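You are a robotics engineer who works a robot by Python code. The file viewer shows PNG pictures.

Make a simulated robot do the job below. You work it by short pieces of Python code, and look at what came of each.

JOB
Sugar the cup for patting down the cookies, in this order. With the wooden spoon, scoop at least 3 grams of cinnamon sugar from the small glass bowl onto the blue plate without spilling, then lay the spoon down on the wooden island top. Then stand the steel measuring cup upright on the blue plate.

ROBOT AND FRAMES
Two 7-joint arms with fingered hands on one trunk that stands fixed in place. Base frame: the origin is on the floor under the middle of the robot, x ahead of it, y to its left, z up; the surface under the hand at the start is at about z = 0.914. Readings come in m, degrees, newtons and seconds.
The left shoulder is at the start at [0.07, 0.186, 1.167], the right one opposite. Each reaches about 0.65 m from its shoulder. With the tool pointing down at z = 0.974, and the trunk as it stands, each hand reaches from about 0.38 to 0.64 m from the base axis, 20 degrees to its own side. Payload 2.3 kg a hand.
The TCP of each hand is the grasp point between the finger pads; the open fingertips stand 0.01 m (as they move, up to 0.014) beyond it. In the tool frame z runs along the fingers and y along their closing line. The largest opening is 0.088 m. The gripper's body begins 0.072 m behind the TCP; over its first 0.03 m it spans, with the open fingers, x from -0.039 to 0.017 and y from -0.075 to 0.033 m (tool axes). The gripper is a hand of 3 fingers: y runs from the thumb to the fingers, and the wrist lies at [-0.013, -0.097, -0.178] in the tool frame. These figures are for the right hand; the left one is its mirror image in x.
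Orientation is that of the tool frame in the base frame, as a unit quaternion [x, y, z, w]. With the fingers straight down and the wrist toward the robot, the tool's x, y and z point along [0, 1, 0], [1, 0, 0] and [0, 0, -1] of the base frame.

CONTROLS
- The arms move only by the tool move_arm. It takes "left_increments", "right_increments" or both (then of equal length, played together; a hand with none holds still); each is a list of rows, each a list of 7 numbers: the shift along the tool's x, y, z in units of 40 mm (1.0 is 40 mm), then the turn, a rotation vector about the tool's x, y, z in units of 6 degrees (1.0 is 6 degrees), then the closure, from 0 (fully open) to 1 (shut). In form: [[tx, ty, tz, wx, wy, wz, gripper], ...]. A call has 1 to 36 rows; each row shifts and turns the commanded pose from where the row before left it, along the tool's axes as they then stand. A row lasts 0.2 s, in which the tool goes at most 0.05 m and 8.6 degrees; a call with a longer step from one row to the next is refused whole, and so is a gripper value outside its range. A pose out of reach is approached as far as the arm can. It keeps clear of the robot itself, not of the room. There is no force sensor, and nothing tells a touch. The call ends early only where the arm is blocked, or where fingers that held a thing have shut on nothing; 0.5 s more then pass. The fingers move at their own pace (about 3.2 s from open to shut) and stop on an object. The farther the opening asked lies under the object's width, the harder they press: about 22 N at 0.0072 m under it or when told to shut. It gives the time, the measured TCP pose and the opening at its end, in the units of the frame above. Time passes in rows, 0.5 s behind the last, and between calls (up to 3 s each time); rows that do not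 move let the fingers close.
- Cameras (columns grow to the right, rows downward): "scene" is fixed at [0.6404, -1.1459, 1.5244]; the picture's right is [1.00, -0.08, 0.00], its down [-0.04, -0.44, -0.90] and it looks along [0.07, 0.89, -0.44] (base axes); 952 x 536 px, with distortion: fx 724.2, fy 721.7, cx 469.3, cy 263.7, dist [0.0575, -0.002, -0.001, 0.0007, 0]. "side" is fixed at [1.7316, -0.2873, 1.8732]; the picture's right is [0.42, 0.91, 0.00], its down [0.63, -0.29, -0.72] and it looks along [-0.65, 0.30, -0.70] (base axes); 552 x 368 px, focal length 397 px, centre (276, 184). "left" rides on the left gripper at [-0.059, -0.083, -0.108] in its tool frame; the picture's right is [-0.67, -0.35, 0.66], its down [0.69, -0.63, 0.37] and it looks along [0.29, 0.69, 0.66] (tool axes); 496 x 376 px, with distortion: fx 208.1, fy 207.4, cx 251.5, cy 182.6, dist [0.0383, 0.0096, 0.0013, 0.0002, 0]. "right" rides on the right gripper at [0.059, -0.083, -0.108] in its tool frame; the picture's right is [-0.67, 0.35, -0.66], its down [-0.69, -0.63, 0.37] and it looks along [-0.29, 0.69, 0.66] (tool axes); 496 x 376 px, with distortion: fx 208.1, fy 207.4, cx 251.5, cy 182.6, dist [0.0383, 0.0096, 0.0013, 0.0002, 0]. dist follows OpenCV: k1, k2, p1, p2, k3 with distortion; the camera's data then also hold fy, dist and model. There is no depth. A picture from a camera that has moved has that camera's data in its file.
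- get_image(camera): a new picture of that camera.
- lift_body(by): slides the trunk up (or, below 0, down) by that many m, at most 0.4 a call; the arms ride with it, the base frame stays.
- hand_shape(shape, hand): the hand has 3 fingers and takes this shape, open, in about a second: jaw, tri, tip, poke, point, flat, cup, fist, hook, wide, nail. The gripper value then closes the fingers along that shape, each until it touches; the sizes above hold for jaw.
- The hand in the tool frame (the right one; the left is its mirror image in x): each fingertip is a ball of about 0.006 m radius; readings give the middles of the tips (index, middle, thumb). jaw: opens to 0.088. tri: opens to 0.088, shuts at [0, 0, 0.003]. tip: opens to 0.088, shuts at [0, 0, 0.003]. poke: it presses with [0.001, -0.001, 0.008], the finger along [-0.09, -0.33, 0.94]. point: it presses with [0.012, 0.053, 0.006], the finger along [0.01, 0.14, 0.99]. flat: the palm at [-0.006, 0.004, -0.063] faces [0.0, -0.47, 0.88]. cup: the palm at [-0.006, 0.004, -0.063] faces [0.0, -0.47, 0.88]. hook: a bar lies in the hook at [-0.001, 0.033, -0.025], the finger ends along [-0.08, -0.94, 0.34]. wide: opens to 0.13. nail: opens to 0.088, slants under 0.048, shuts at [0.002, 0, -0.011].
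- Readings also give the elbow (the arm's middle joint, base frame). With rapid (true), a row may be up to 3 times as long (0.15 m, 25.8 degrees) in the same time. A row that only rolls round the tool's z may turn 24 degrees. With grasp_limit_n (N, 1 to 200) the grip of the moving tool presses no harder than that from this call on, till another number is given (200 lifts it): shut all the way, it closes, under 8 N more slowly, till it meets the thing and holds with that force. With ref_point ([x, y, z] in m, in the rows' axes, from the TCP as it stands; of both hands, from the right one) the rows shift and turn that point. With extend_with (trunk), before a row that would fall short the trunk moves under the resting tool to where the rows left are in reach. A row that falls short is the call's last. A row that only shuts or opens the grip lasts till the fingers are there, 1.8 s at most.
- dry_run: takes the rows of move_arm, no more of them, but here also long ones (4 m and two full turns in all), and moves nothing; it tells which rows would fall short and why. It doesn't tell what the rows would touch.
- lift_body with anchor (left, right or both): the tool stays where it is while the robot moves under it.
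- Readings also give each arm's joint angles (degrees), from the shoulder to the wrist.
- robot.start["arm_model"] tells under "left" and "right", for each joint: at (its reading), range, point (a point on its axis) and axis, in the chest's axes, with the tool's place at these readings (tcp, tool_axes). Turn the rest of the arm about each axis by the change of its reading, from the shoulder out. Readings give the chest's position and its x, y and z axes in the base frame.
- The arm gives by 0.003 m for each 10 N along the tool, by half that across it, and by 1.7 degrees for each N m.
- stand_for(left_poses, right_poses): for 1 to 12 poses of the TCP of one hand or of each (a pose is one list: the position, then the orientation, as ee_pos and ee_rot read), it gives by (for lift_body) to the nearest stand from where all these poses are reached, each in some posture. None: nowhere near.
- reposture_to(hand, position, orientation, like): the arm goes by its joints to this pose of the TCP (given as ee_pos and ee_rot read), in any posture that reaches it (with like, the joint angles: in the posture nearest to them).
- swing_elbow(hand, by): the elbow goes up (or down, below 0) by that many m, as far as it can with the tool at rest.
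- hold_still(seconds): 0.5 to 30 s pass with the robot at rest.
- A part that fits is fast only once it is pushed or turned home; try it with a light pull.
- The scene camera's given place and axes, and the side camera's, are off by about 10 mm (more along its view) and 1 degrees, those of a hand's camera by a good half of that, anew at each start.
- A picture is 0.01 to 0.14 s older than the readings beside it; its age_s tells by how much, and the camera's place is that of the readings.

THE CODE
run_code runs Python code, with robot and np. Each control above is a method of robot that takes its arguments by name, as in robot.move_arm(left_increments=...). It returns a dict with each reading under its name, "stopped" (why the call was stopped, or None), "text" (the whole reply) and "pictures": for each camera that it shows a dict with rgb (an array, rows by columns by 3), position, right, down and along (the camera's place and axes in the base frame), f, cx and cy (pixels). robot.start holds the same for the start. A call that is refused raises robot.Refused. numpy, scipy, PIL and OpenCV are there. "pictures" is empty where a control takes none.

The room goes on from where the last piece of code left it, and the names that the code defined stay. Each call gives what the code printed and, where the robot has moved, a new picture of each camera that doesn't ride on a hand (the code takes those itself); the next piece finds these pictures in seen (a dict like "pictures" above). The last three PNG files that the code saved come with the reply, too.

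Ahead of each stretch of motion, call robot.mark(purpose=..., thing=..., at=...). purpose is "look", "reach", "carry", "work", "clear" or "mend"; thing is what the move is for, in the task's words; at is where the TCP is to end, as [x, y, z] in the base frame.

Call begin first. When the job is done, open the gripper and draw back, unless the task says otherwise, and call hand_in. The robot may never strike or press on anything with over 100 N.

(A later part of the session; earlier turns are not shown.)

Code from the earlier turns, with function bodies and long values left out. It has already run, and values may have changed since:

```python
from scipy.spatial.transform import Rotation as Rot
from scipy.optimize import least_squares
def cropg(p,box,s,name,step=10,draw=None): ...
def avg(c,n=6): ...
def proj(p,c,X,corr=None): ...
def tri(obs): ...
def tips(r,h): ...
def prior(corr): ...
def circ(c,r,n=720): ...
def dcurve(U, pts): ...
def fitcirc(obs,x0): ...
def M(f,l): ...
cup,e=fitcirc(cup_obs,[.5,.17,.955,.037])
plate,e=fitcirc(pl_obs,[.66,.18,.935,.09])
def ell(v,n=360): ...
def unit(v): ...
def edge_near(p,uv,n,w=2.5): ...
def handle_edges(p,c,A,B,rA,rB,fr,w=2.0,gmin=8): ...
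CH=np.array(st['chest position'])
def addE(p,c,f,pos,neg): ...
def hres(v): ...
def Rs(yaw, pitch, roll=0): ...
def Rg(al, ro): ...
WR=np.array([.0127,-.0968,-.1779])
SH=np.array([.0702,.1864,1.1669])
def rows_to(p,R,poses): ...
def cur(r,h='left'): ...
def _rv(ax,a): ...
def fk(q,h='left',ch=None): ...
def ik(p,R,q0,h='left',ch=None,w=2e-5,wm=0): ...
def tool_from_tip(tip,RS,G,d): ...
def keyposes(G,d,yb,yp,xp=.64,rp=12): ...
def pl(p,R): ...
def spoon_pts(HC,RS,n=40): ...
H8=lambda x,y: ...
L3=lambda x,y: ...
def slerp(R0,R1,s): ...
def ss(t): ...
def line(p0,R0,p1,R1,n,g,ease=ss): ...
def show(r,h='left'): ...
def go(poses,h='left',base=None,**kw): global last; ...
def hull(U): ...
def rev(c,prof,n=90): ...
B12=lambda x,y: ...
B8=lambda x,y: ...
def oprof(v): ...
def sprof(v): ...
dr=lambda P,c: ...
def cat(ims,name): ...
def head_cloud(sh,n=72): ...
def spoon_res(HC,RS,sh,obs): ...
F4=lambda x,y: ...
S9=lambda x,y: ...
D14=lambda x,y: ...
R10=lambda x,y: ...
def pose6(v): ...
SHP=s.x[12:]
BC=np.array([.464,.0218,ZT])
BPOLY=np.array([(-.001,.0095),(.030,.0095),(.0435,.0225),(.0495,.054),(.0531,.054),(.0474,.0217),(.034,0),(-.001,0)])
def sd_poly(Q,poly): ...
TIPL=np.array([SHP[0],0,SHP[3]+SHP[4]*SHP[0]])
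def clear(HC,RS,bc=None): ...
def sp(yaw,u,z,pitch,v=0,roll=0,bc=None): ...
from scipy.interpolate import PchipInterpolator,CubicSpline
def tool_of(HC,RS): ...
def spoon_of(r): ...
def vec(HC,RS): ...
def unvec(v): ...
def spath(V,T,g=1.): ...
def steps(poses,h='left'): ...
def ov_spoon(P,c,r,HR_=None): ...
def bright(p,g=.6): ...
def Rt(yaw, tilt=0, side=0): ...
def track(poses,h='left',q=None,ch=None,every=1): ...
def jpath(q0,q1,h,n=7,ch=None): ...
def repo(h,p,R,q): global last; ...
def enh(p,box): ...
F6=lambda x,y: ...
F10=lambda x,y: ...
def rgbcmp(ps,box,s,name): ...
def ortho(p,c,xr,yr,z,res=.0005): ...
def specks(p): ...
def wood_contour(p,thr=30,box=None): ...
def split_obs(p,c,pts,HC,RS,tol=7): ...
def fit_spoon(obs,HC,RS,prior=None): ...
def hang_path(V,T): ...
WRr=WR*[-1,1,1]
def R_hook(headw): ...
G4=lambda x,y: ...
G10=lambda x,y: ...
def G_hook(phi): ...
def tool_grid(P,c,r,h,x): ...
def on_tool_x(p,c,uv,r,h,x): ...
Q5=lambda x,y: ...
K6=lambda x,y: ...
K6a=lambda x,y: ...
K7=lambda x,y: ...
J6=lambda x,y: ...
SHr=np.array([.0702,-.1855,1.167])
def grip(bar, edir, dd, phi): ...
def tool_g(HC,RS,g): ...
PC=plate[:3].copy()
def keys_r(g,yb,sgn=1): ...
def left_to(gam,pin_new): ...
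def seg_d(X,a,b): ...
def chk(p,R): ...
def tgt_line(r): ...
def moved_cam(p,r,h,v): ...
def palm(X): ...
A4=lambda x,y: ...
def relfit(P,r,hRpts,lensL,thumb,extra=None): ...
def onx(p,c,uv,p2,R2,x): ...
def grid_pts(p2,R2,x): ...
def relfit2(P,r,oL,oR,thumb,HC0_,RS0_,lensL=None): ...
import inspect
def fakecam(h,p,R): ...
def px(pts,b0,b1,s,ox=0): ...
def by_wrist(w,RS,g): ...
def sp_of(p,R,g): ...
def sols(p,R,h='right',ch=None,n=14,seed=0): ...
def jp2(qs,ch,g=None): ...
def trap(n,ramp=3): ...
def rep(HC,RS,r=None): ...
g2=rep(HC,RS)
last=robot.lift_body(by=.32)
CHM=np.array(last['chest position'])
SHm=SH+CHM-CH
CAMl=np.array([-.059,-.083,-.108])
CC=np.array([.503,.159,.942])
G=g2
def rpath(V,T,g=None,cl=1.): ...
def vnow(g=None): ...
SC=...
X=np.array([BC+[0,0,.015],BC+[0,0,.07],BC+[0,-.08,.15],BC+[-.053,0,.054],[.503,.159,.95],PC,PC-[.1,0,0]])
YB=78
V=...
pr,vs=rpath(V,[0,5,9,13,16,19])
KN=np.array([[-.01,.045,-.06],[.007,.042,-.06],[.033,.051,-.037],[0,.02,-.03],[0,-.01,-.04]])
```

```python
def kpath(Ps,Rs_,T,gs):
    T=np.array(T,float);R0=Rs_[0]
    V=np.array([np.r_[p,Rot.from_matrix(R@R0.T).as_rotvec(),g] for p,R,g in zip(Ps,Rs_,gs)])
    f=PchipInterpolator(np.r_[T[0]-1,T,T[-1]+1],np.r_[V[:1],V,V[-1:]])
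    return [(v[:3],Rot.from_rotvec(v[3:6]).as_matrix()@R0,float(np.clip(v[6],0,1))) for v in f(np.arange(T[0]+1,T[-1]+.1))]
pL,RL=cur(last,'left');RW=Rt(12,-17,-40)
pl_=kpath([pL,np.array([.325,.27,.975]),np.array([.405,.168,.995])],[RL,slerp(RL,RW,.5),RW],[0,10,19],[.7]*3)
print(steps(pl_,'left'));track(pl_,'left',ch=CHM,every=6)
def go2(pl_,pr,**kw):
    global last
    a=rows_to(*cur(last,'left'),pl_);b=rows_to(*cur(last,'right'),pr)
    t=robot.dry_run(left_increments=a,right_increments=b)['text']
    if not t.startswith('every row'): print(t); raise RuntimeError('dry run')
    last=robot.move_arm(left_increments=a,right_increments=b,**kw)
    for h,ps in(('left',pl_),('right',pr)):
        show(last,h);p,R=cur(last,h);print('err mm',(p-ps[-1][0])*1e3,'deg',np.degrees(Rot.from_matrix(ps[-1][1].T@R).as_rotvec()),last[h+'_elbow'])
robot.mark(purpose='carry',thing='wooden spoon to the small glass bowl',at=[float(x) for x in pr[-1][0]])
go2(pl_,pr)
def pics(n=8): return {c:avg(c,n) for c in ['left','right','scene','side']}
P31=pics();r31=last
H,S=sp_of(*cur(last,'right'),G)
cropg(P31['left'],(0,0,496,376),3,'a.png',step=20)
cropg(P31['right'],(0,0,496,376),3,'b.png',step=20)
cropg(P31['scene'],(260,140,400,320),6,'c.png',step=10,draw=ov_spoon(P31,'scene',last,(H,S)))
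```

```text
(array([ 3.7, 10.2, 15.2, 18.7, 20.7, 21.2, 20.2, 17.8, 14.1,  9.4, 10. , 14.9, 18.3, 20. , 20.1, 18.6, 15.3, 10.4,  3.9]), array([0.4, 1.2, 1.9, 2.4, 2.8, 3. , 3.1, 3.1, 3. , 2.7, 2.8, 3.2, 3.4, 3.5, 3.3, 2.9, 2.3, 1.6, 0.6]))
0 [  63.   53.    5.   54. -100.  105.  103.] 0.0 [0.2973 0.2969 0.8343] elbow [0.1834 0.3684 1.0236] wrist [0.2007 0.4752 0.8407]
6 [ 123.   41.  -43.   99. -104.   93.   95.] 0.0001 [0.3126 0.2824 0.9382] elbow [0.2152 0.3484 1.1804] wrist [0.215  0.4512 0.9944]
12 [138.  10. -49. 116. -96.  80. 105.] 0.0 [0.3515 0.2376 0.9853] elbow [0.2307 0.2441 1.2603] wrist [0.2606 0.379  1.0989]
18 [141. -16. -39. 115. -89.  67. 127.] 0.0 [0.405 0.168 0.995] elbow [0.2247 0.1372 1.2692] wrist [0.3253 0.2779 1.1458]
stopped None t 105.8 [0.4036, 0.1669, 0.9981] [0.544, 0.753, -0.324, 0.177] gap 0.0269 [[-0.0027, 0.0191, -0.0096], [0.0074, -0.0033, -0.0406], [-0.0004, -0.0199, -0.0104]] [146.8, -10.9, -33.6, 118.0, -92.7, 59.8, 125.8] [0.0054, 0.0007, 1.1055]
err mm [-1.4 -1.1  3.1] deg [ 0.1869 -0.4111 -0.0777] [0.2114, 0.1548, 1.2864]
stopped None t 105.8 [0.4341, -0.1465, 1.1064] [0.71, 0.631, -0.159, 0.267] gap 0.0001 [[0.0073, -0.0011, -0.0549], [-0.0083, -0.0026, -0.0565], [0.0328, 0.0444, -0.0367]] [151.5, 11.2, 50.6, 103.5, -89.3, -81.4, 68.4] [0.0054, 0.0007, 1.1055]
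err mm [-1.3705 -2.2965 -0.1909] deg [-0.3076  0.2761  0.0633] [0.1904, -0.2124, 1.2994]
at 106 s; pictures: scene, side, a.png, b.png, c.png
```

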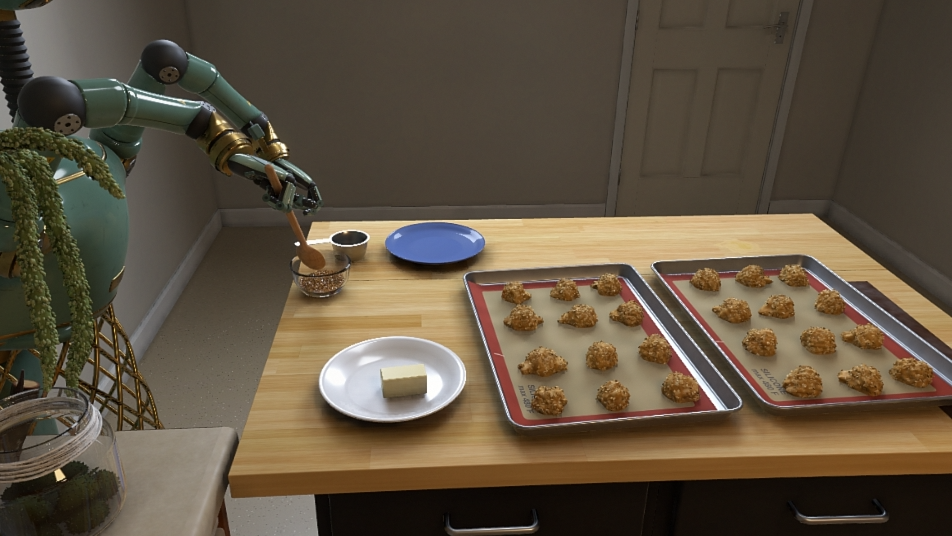

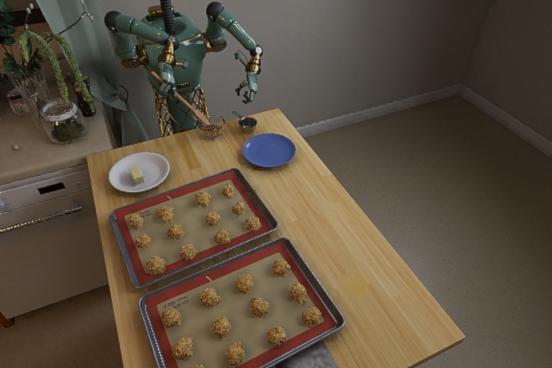

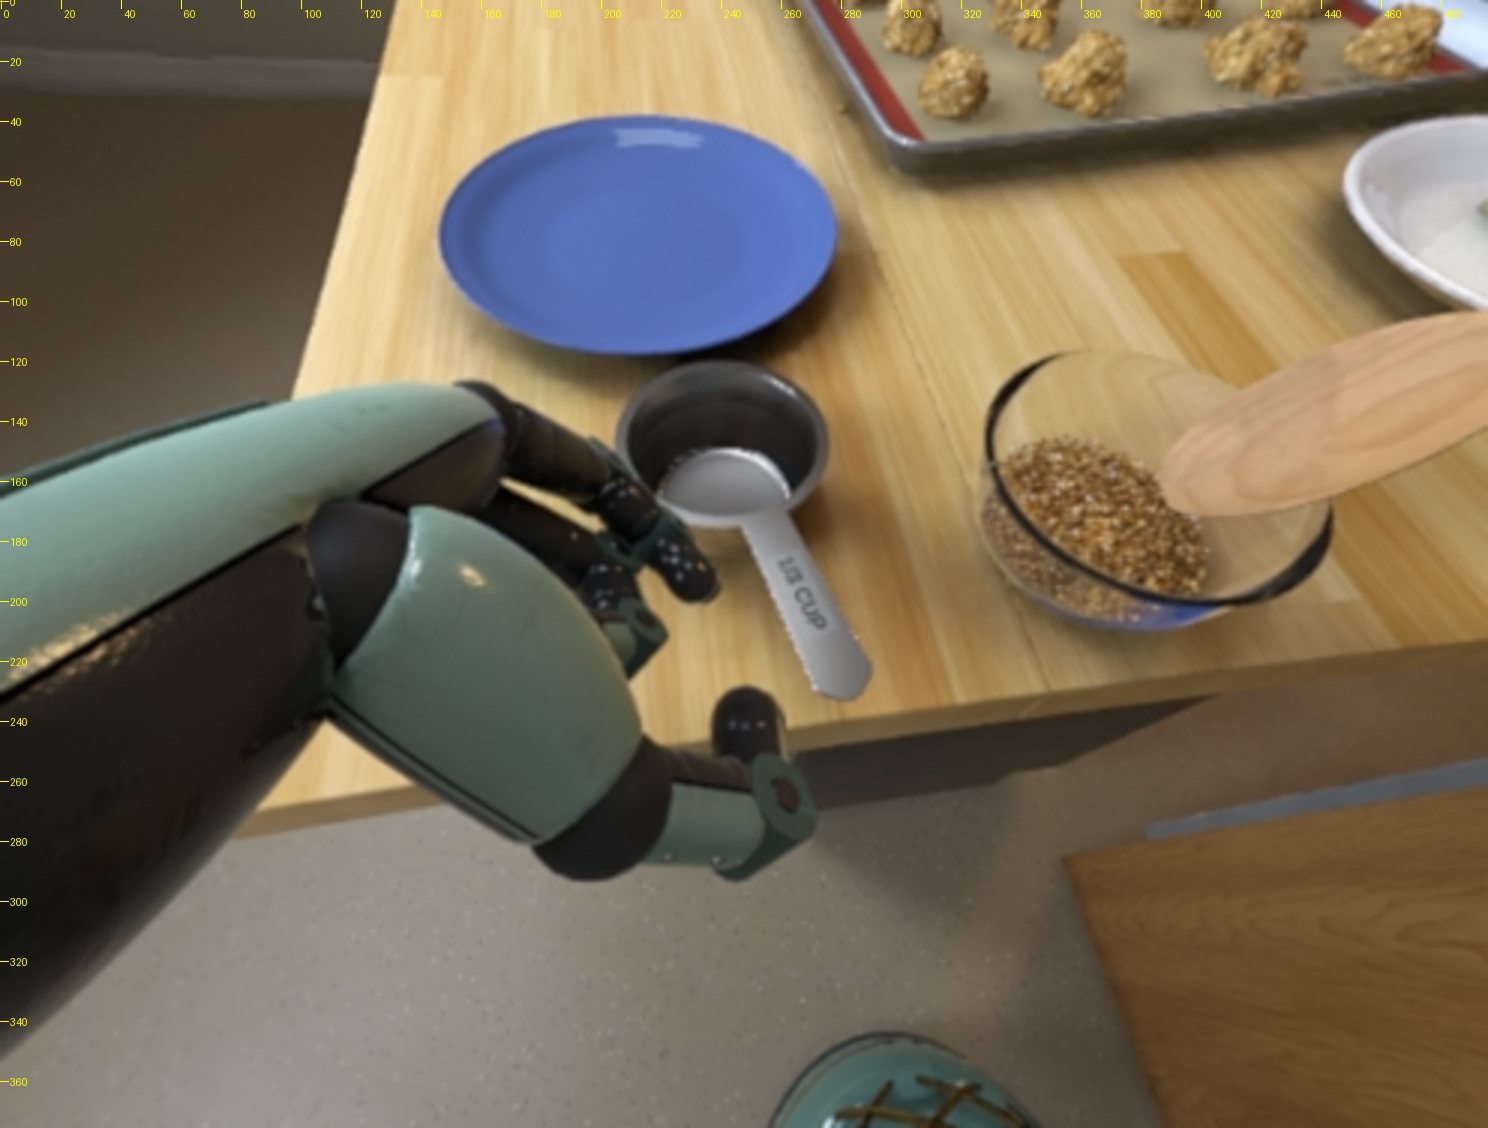

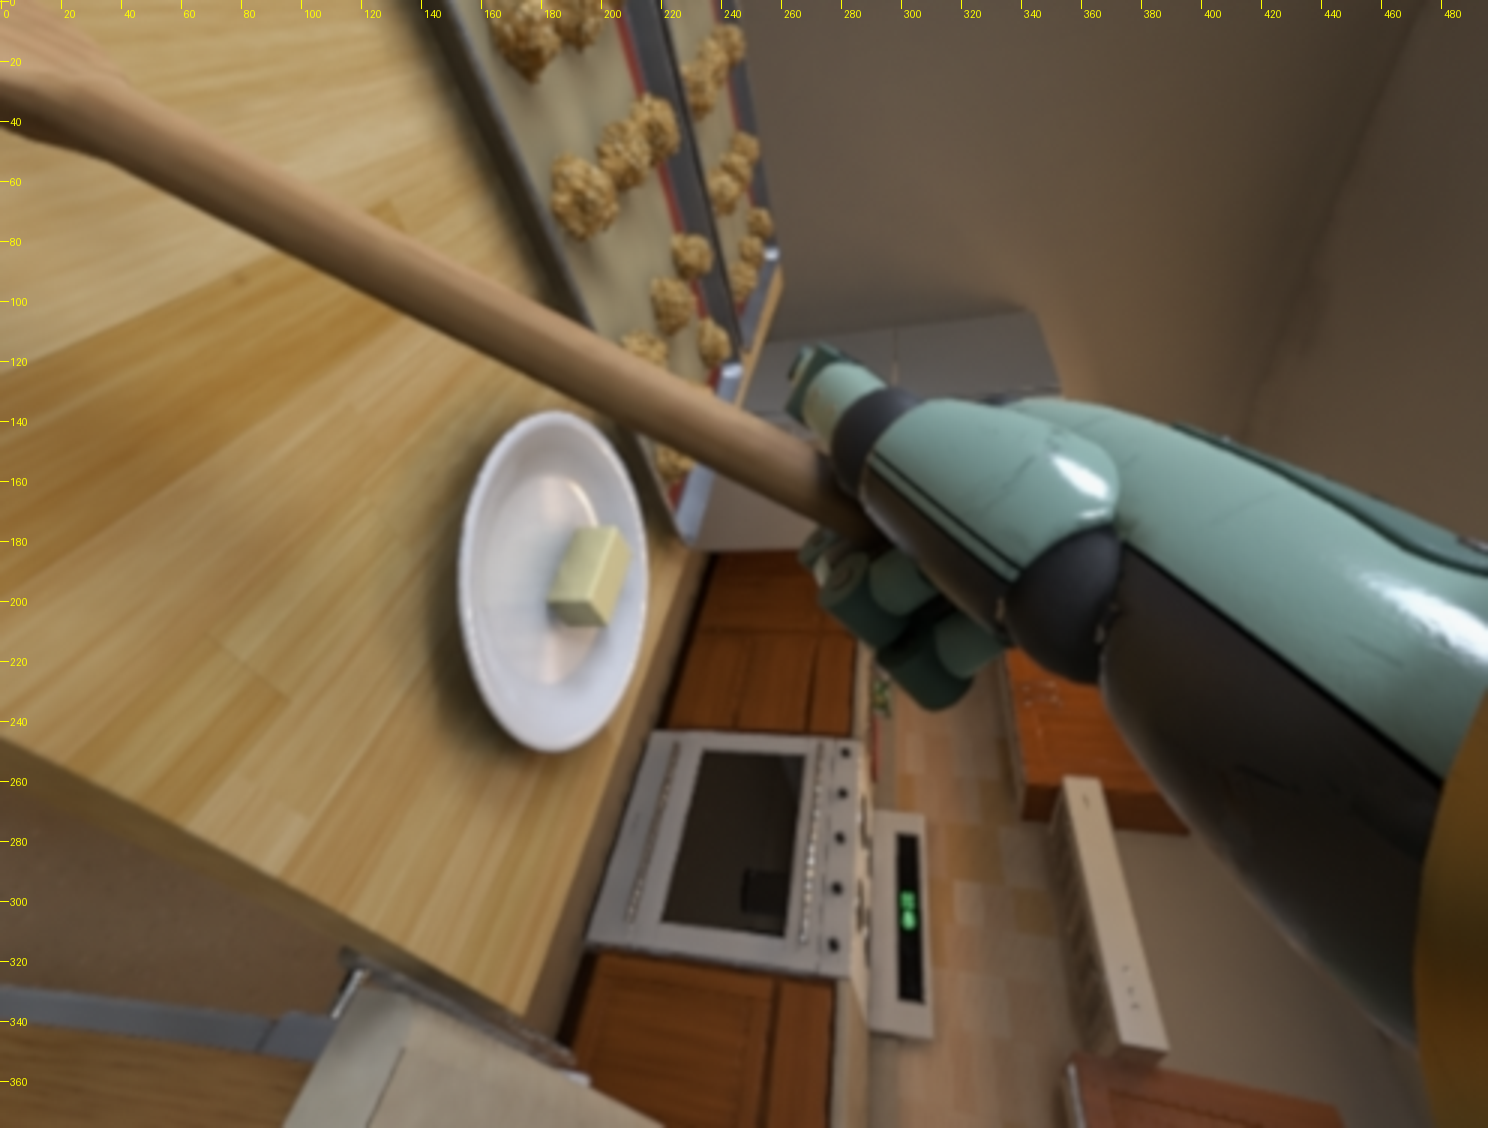

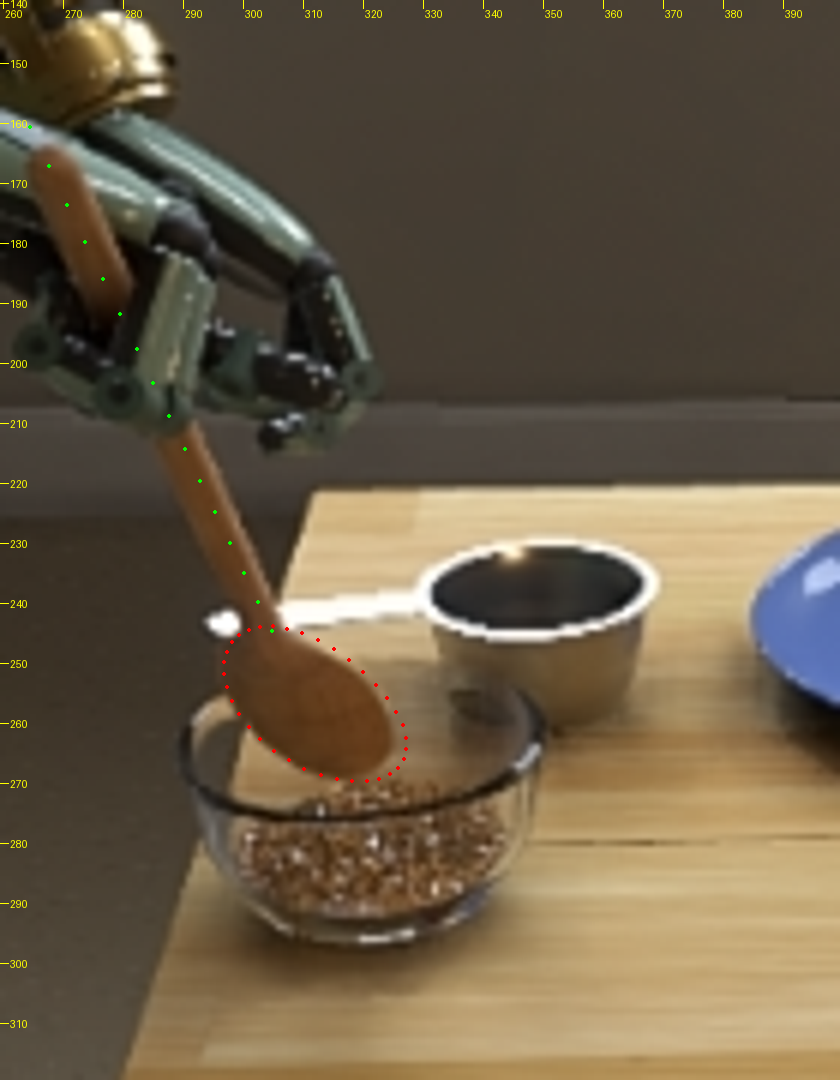

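```python
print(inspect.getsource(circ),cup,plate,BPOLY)
def ring(c,r,n=60): t=np.linspace(0,2*np.pi,n,endpoint=False);return np.array(c)+np.c_[r*np.cos(t),r*np.sin(t),0*t]
def ovs(p,c): return [(proj(p,c,ring(BC+[0,0,.054],.053)),(0,255,255)),(proj(p,c,ring([.503,.159,.9546],.039)),(0,255,255)),(proj(p,c,ring(PC,.1)),(0,255,255))]
cropg(P31['left'],(316,90,496,220),8,'a.png',step=10,draw=ov_spoon(P31,'left',last,(H,S))+ovs(P31['left'],'left'))
cropg(P31['left'],(136,30,306,240),6,'b.png',step=10,draw=ovs(P31['left'],'left'))
cat([cropg(P31['scene'],(280,205,360,305),11,None,step=10,draw=ovs(P31['scene'],'scene')),cropg(P31['side'],(145,60,235,150),10,None,step=10,draw=ov_spoon(P31,'side',last,(H,S))+ovs(P31['side'],'side'))],'c.png')
```

```text
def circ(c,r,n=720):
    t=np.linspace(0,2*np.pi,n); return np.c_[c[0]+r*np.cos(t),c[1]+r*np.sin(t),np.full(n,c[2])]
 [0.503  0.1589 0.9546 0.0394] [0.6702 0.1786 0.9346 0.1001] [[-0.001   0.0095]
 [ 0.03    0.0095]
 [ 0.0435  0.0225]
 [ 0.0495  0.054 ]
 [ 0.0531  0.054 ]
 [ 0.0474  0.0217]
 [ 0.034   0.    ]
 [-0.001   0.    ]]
at 106 s; pictures: a.png, b.png, c.png
```

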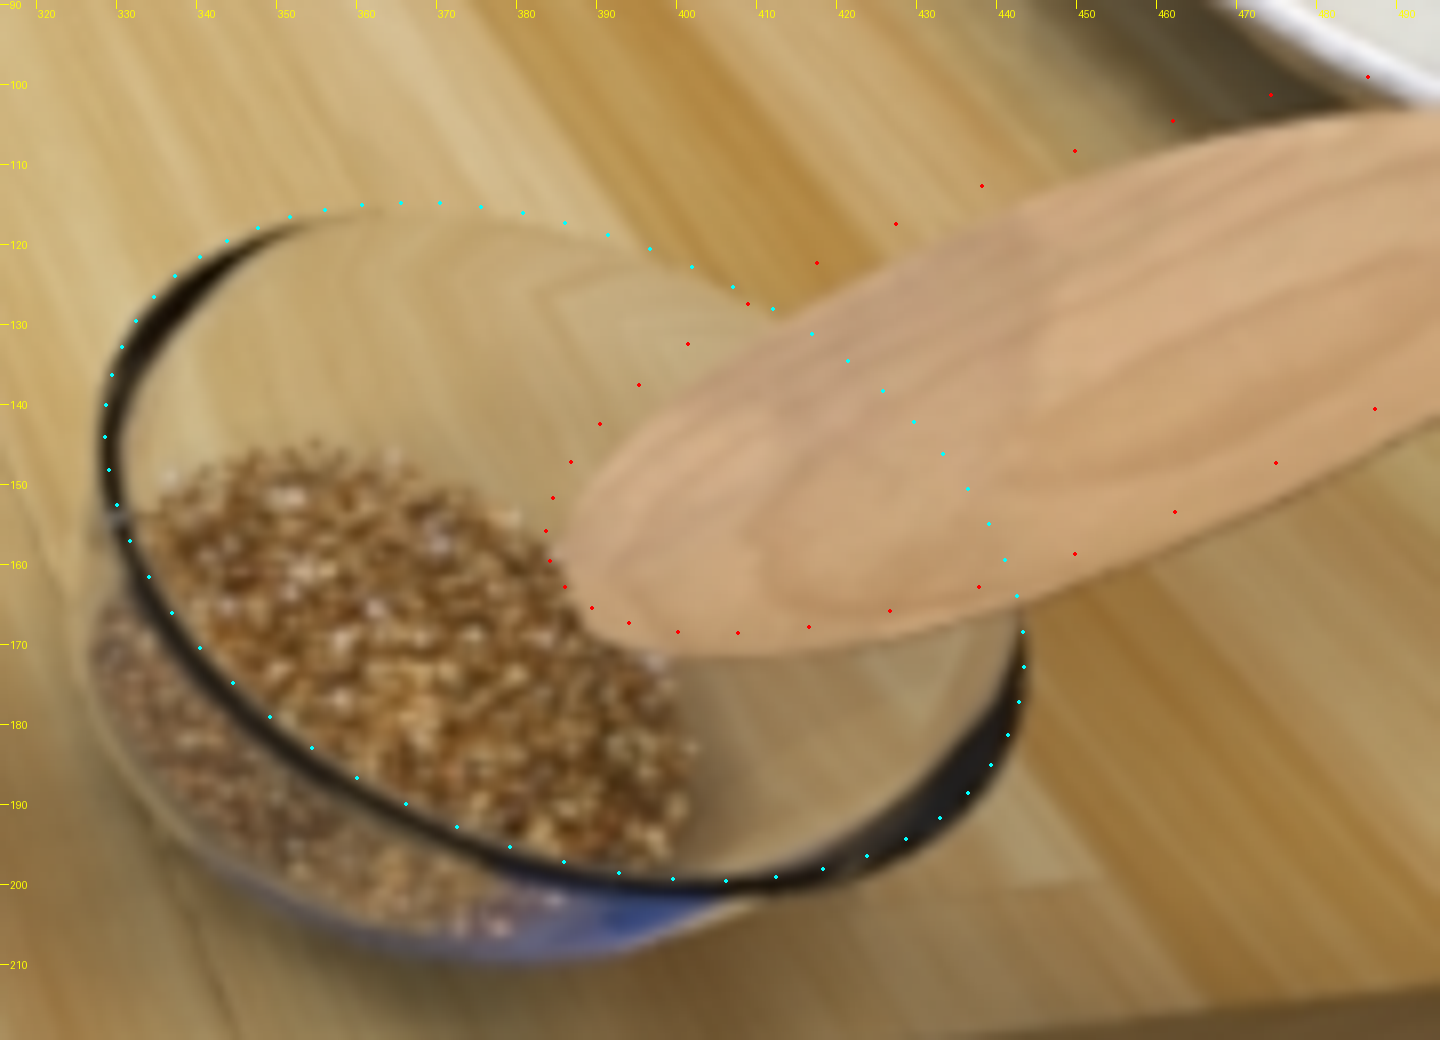

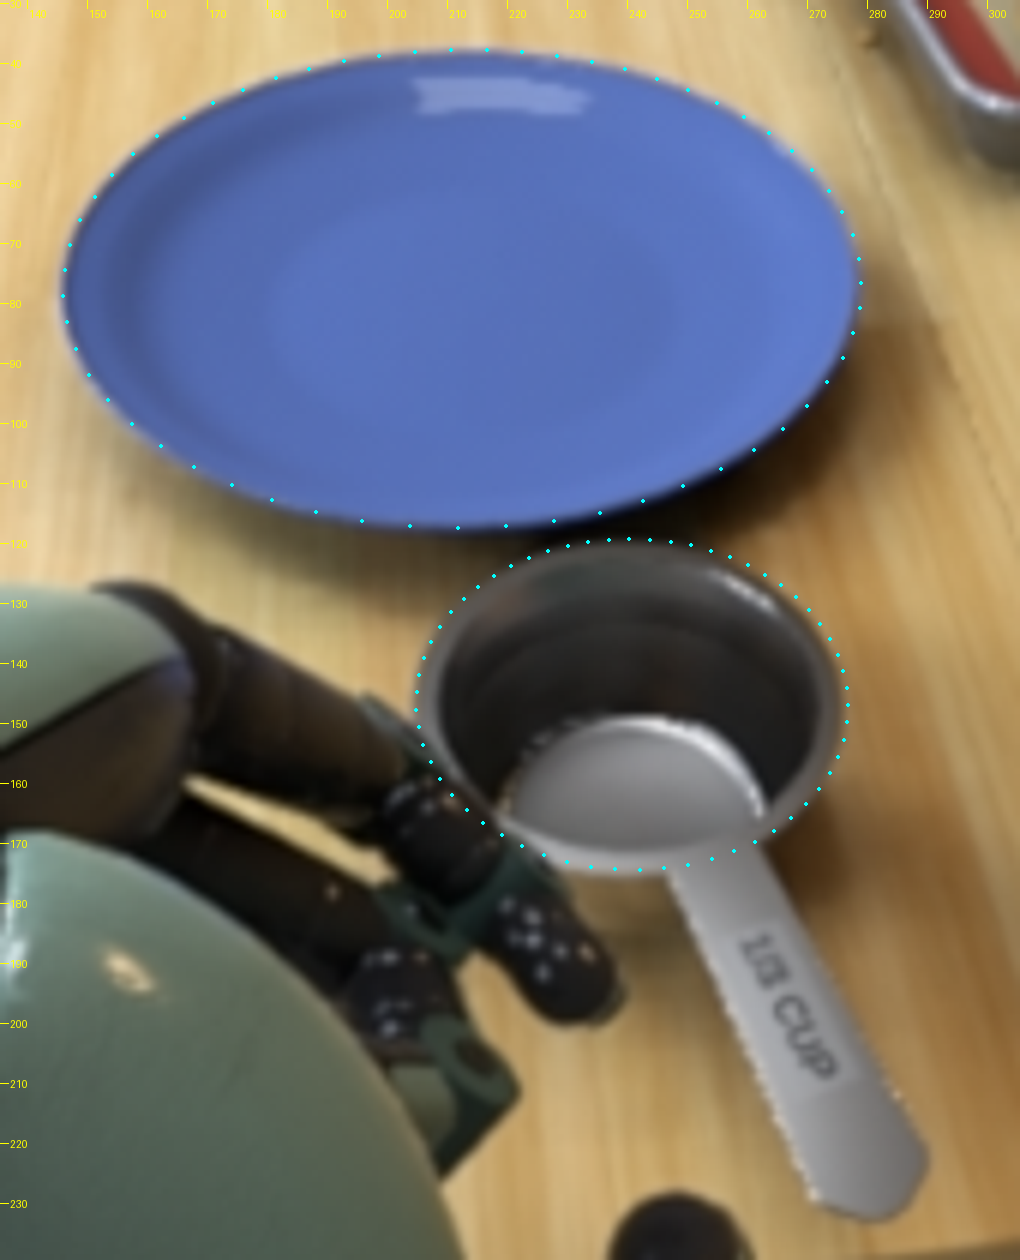

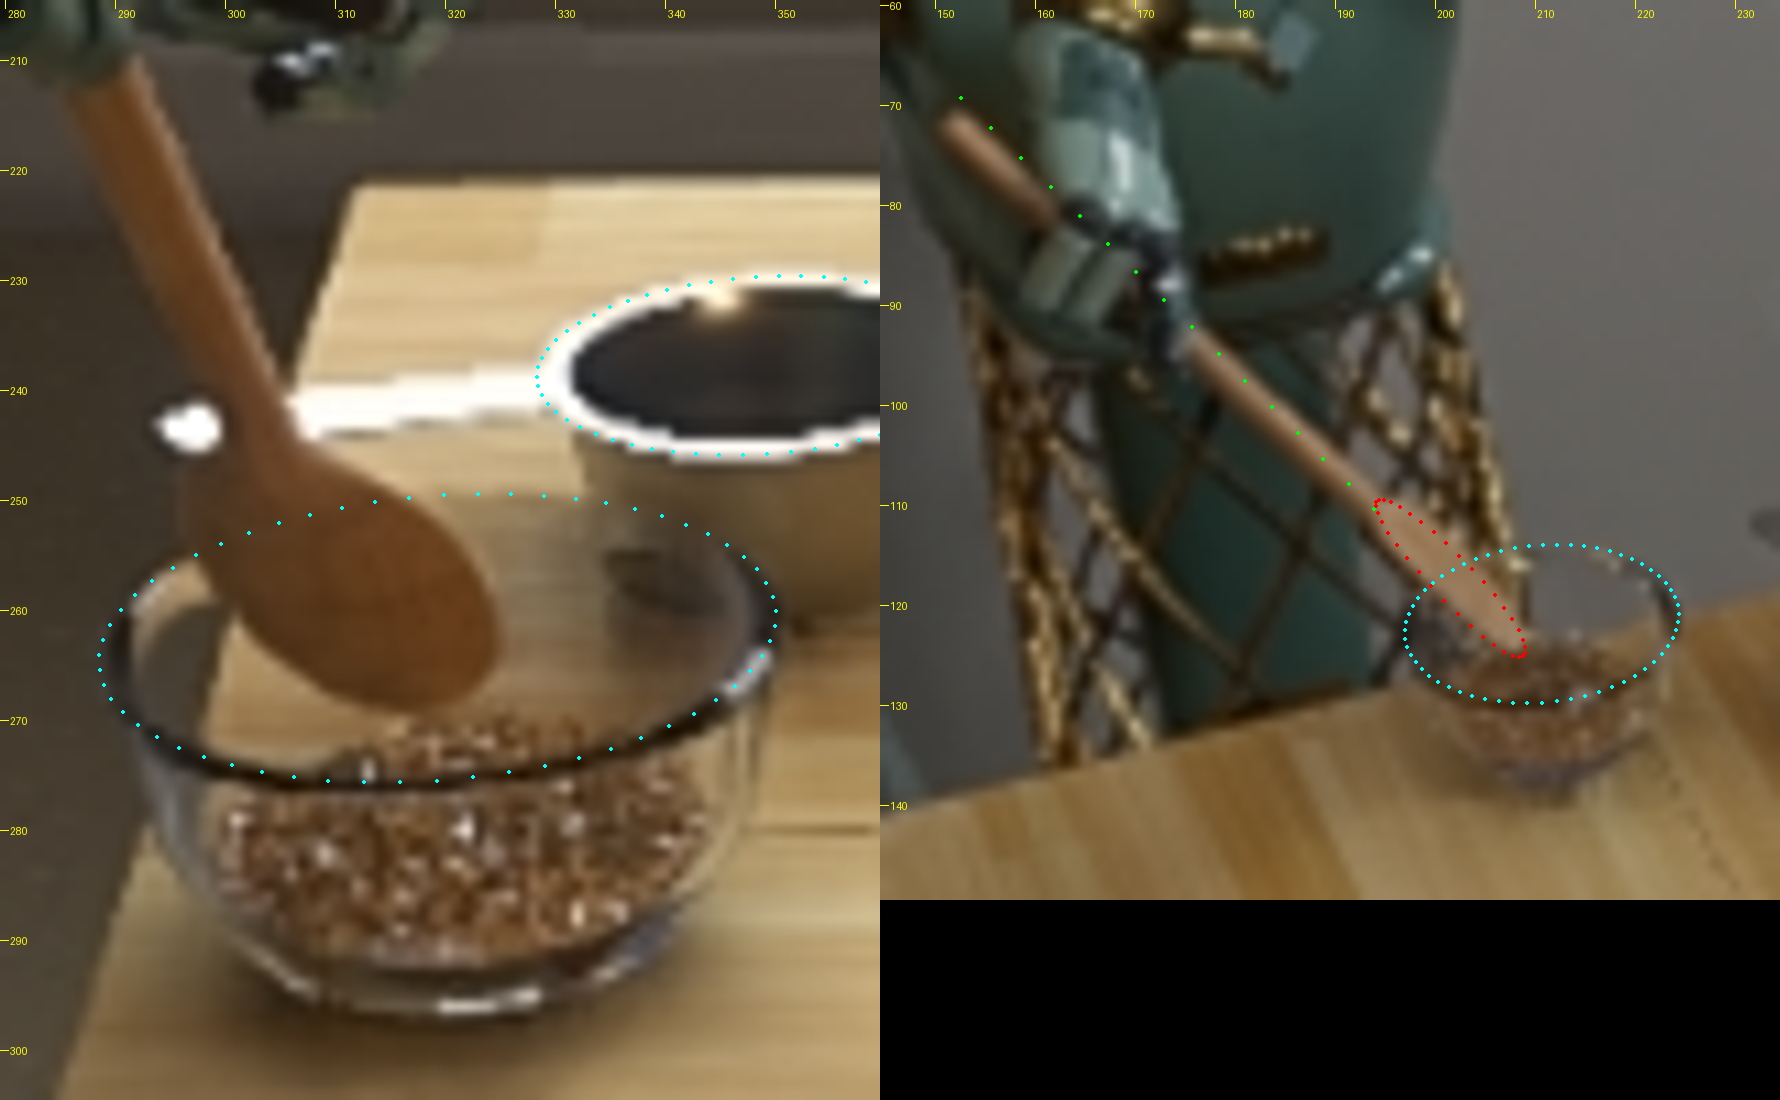

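```python
rb=px([(96,440),(103,380),(135,315),(200,259),(290,221),(380,208),(520,217),(620,243),(720,285),(103,520),(135,605),(200,697),(300,778),(420,845),(560,888),(700,900),(820,890),(920,850),(1000,775),(1028,690),(1024,620)],316,90,8)
rc=px([(418,700),(432,640),(480,587),(560,549),(630,540),(710,551),(790,594),(835,652),(845,710),(825,780),(785,820),(620,875),(545,862),(450,795)],136,30,6)
rp=px([(60,290),(85,210),(160,133),(300,70),(470,48),(640,74),(780,145),(845,225),(858,290),(820,390),(700,482),(560,526),(450,532),(300,512),(160,448),(85,365)],136,30,6)
def camfit(p,sets,w=1):
    def mk(v):
        q=dict(p);Rv=Rot.from_rotvec(v[3:]).as_matrix();q['position']=np.array(p['position'])+v[:3]
        for k in['right','down','along']:q[k]=Rv@np.array(p[k])
        return q
    f=lambda v:np.r_[np.concatenate([dcurve(hull(proj(mk(v),'left',X)),pts) for X,pts in sets]),v[:3]/.003,v[3:]/.005]
    s=least_squares(f,np.zeros(6),x_scale=[.001]*3+[.003]*3);print('cam',s.x*1e3,'rms',np.sqrt(np.mean(s.fun**2)));return mk(s.x)
CL=camfit(P31['left'],[(np.r_[circ(BC+[0,0,.054],.0522),circ(BC+[0,0,.0522],.0533)],rb),(np.r_[circ(cup[:3],.0388),circ(cup[:3]-[0,0,.001],.039)],rc),(np.r_[circ(PC,.0995),circ(PC-[0,0,.0015],.1)],rp)])
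def fixL(p):
    q=dict(p)
    for k in['position','right','down','along']:q[k]=CL[k]
    return q
tl=px([(562,570),(568,520),(600,460),(680,387),(800,310),(950,235),(1100,170),(1250,128),(1400,109),(580,615),(630,645),(720,657),(850,645),(1000,610),(1150,555),(1300,488),(1430,417)],316,90,8)
hs=px([(330,452),(400,480),(455,527),(490,585),(501,635),(485,683),(440,710),(380,713),(320,692),(260,650),(215,595),(183,530),(178,480)],280,205,11)
es=px([(152,100),(200,210),(260,340),(80,150),(130,245),(180,335)],280,205,11)
es2=px([(85,180),(120,255),(40,210),(70,275)],260,140,6)
obs=[('top',CL,'left',tl),('head',P31['scene'],'scene',hs),('handle',P31['scene'],'scene',np.r_[es,es2]),('end',P31['scene'],'scene',px([(47,155)],260,140,6)),('end',P31['side'],'side',px([(947,117)],145,60,10,880)),('handle',P31['side'],'side',px([(1000,148),(982,172),(1262,390),(1245,410),(1342,465),(1328,483)],145,60,10,880))]
HC,RS=fit_spoon(obs,H,S)
print(np.round(spoon_res(HC,RS,SHP,obs),1))
g3=rep(HC,RS);rep(H,S)
def uvz(HC,RS): return Rs(YB,0).T@(HC+RS@TIPL-BC)*1e3
print(uvz(HC,RS),uvz(H,S))
```

```text
cam [ 1.1609 -2.1846 -0.5966  2.0421  1.1364  4.9462] rms 0.5555981865698779
rms 0.4127661922629567
[ 0.6  0.3 -0.2  0.1  0.3  0.2 -0.6 -0.2  1.4 -0.1 -0.3 -0.1  0.  -0.1  0.2  0.2  0.2 -0.2 -1.1 -1.2 -0.5  0.3  0.7 -0.  -0.7 -0.6 -0.1  0.6  0.6 -0.1 -0.
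 -0.1  0.2  0.6  0.2 -0.3 -0.2  0.1 -0.   0.2 -0.4 -0.3 -0.2 -0.  -0.4 -0.3 -0.2 -0.2 -0.2 -0.3]
HC [ 0.4534 -0.0109  0.9929] ypr [80.9945 55.9783  4.7727] hc tool [ 0.1769 -0.0095  0.015 ] dir [ 0.929  -0.0953  0.3575] phi -59.703669511336216 wrist [-0.2368  0.1357  0.0793] bar [ 0.      0.0087 -0.0531]
HC [ 0.4562 -0.0114  0.9922] ypr [77.7773 57.7101 -0.4657] hc tool [ 0.1775 -0.0069  0.0161] dir [ 0.9174 -0.0713  0.3914] phi -58.39144686610449 wrist [-0.244   0.1274  0.0784] bar [ 0.      0.0069 -0.0596]
[-6.9649  4.6792 44.1701] [-7.7973  0.7036 42.6024]
at 106 s; pictures: none, as the robot has not moved
```

```python
G=g3
SC1=[(-12,21,60),(-9,12,59.5),(0,11.5,52),(10,11.5,44.5),(20,11.5,39.5),(27,11.5,37.5)]
V=[vnow()]+[vec(*sp(YB,*k)) for k in SC1]
pr,vs=rpath(V,[0,3,5,8,11,14,17])
print(steps(pr,'right'))
for v in vs: print(np.round(uvz(*unvec(v)),1),np.round(v[3:],1),np.round(np.array(clear(*unvec(v)))*1e3,1))
for k in SC: print(k,np.round(np.array(clear(*sp(YB,*k)))*1e3,1))
d=lambda p,c:[(proj(p,c,ring(BC+[0,0,.0095],.03,40)),(255,0,0)),(proj(p,c,ring(BC+[0,0,.0],.034,40)),(0,255,0)),(proj(p,c,ring(BC+[0,0,.0185],.039,40)),(0,255,255))]
cat([cropg(CL,(316,130,426,220),8,None,draw=d(CL,'left')),cropg(P31['scene'],(285,255,355,305),12,None,draw=d(P31['scene'],'scene'))],'a.png')
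```

```text
(array([2.2, 5.2, 5.9, 6.2, 4.3, 4.9, 9.7, 9.7, 8.5, 8.6, 7.6, 6.6, 6. , 4.5, 3.6, 3.1, 1.3]), array([1.3, 2.3, 1.3, 0.1, 0.4, 1.6, 3. , 3. , 2.6, 2.6, 2.3, 2. , 1.8, 1.3, 0.9, 0.8, 0.3]))
[-8.3  3.6 39.4] [80.2 57.   3.5] [17.3 16.1]
[-10.7   1.4  29.5] [78.8 59.   1.2] [15.4 10. ]
[-12.   0.  21.] [78. 60. -0.] [11.1  5.4]
[-11.   -0.1  15.2] [78.  59.9 -0. ] [5.3 3.4]
[-9.  0. 12.] [78.  59.5 -0. ] [2.1 3.8]
[-6.5 -0.  11.7] [78.  57.9 -0. ] [1.8 4.4]
[-3.3  0.  11.6] [78. 55.  0.] [1.6 4. ]
[ 0.   0.  11.5] [78. 52.  0.] [1.5 3.6]
[ 3.3  0.  11.5] [78.  49.4  0. ] [1.5 3.7]
[ 6.6 -0.  11.5] [78.  46.8 -0. ] [1.4 4. ]
[10.   0.  11.5] [78.  44.5 -0. ] [1.4 3.9]
[13.5  0.  11.5] [78.  42.5 -0. ] [1.4 4.2]
[16.9 -0.  11.5] [78.  40.8  0. ] [1.4 5.4]
[20.  -0.  11.5] [78.  39.5  0. ] [1.4 4. ]
[23.  -0.  11.5] [78.  38.6  0. ] [1.3 3.5]
[25.8  0.  11.5] [78.  37.8 -0. ] [1.3 3.9]
[27.  -0.  11.5] [78.  37.5 -0. ] [1.3 4.1]
(-10, 12, 59.5) [2.1 2.9]
(0, 11.5, 51) [1.5 2.5]
(10, 11.5, 43.5) [1.4 2.7]
(20, 11.5, 38.5) [1.3 2.7]
(28, 11.5, 36.5) [1.3 3.2]
(32, 13.5, 33.5) [1.3 2.5]
(36, 17, 30.5) [1.  2.8]
(41, 22.5, 26) [1.4 2.6]
(43, 30, 21.5) [1.9 2.8]
(44.5, 40, 15.5) [2.3 2.9]
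(46, 50, 9.5) [2.7 3. ]
(45, 58, 4.5) [5.6 2.7]
(44, 70, 0) [16.1  7.2]
at 106 s; pictures: a.png
```

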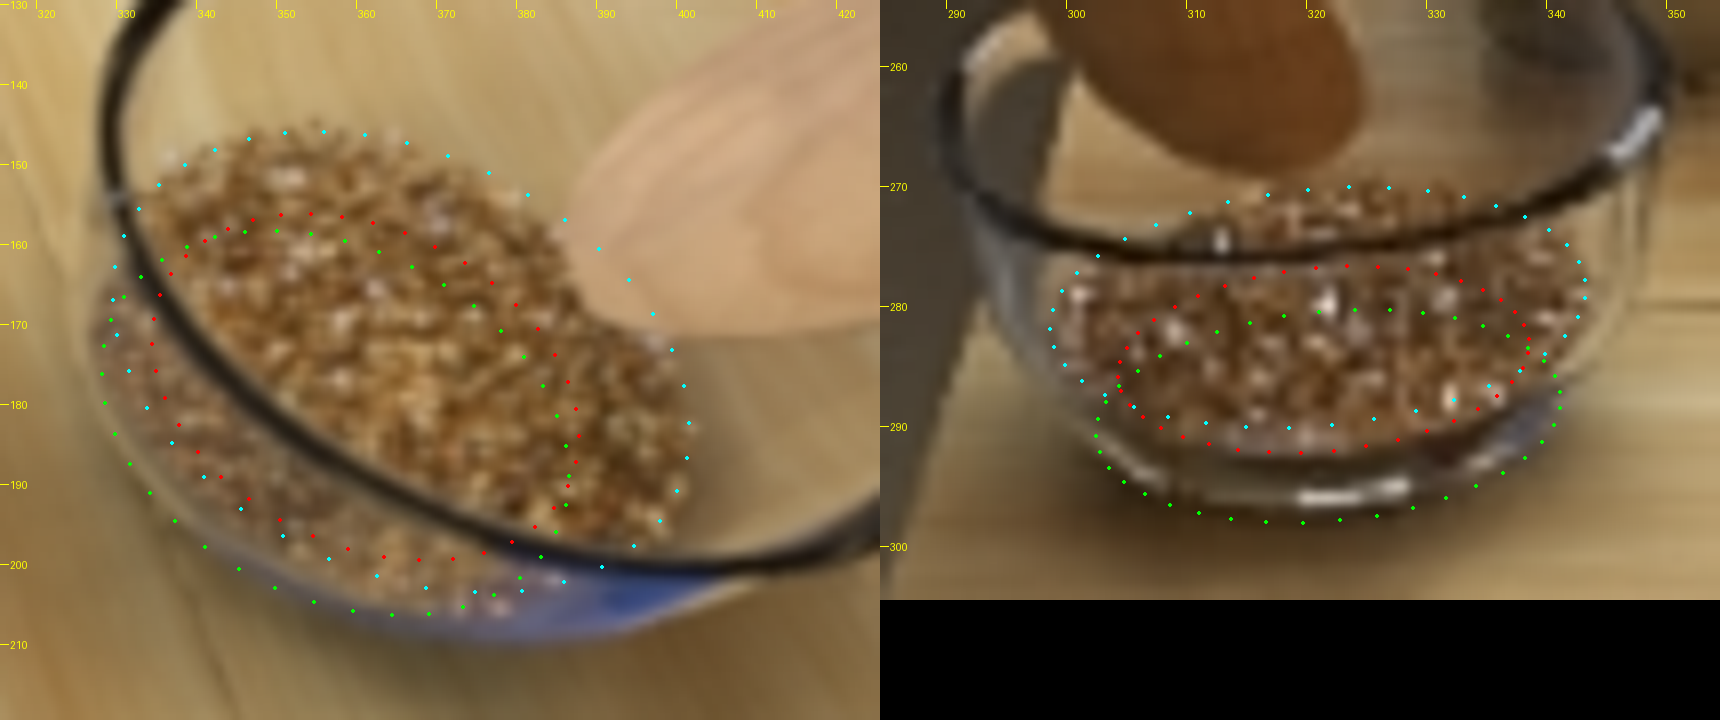

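```python
robot.mark(purpose='work',thing='cinnamon sugar, with the wooden spoon',at=[float(x) for x in pr[-1][0]])
go(pr,'right')
P32=pics();r32=last
def look(P,name=('a.png','b.png')):
    H,S=sp_of(*cur(last,'right'),G);print('uvz',uvz(H,S),vec(H,S)[3:],'left cam moved',(np.array(P['left']['position'])-P31['left']['position'])*1e3)
    Q=dict(P);Q['left']=fixL(P['left'])
    cropg(P['left'],(306,90,496,240),8,name[0],step=10,draw=ov_spoon(Q,'left',last,(H,S))+ovs(CL,'left'))
    cat([cropg(P['scene'],(260,195,360,305),9,None,step=10,draw=ov_spoon(P,'scene',last,(H,S))+ovs(P['scene'],'scene')),cropg(P['right'],(0,0,160,180),5,None,step=10)],name[1])
look(P32)
```

```text
stopped None t 110.2 [0.4334, -0.1513, 1.0154] [0.747, 0.636, -0.02, 0.192] gap 0.0001 [[0.0073, -0.0011, -0.0549], [-0.0083, -0.0026, -0.0565], [0.0328, 0.0444, -0.0367]] [143.7, 21.3, 44.4, 123.9, -110.9, -70.7, 102.5] [0.0048, -0.0008, 1.1084]
err mm [-0.3504 -0.4298  1.0317] deg [ 0.0801 -0.0809 -0.1703]
uvz [26.3009  0.8333 12.1027] [78.2028 37.6252  0.1449] left cam moved [ 0.1 -0.5  0.1]
at 114 s; pictures: scene, side, a.png, b.png
```

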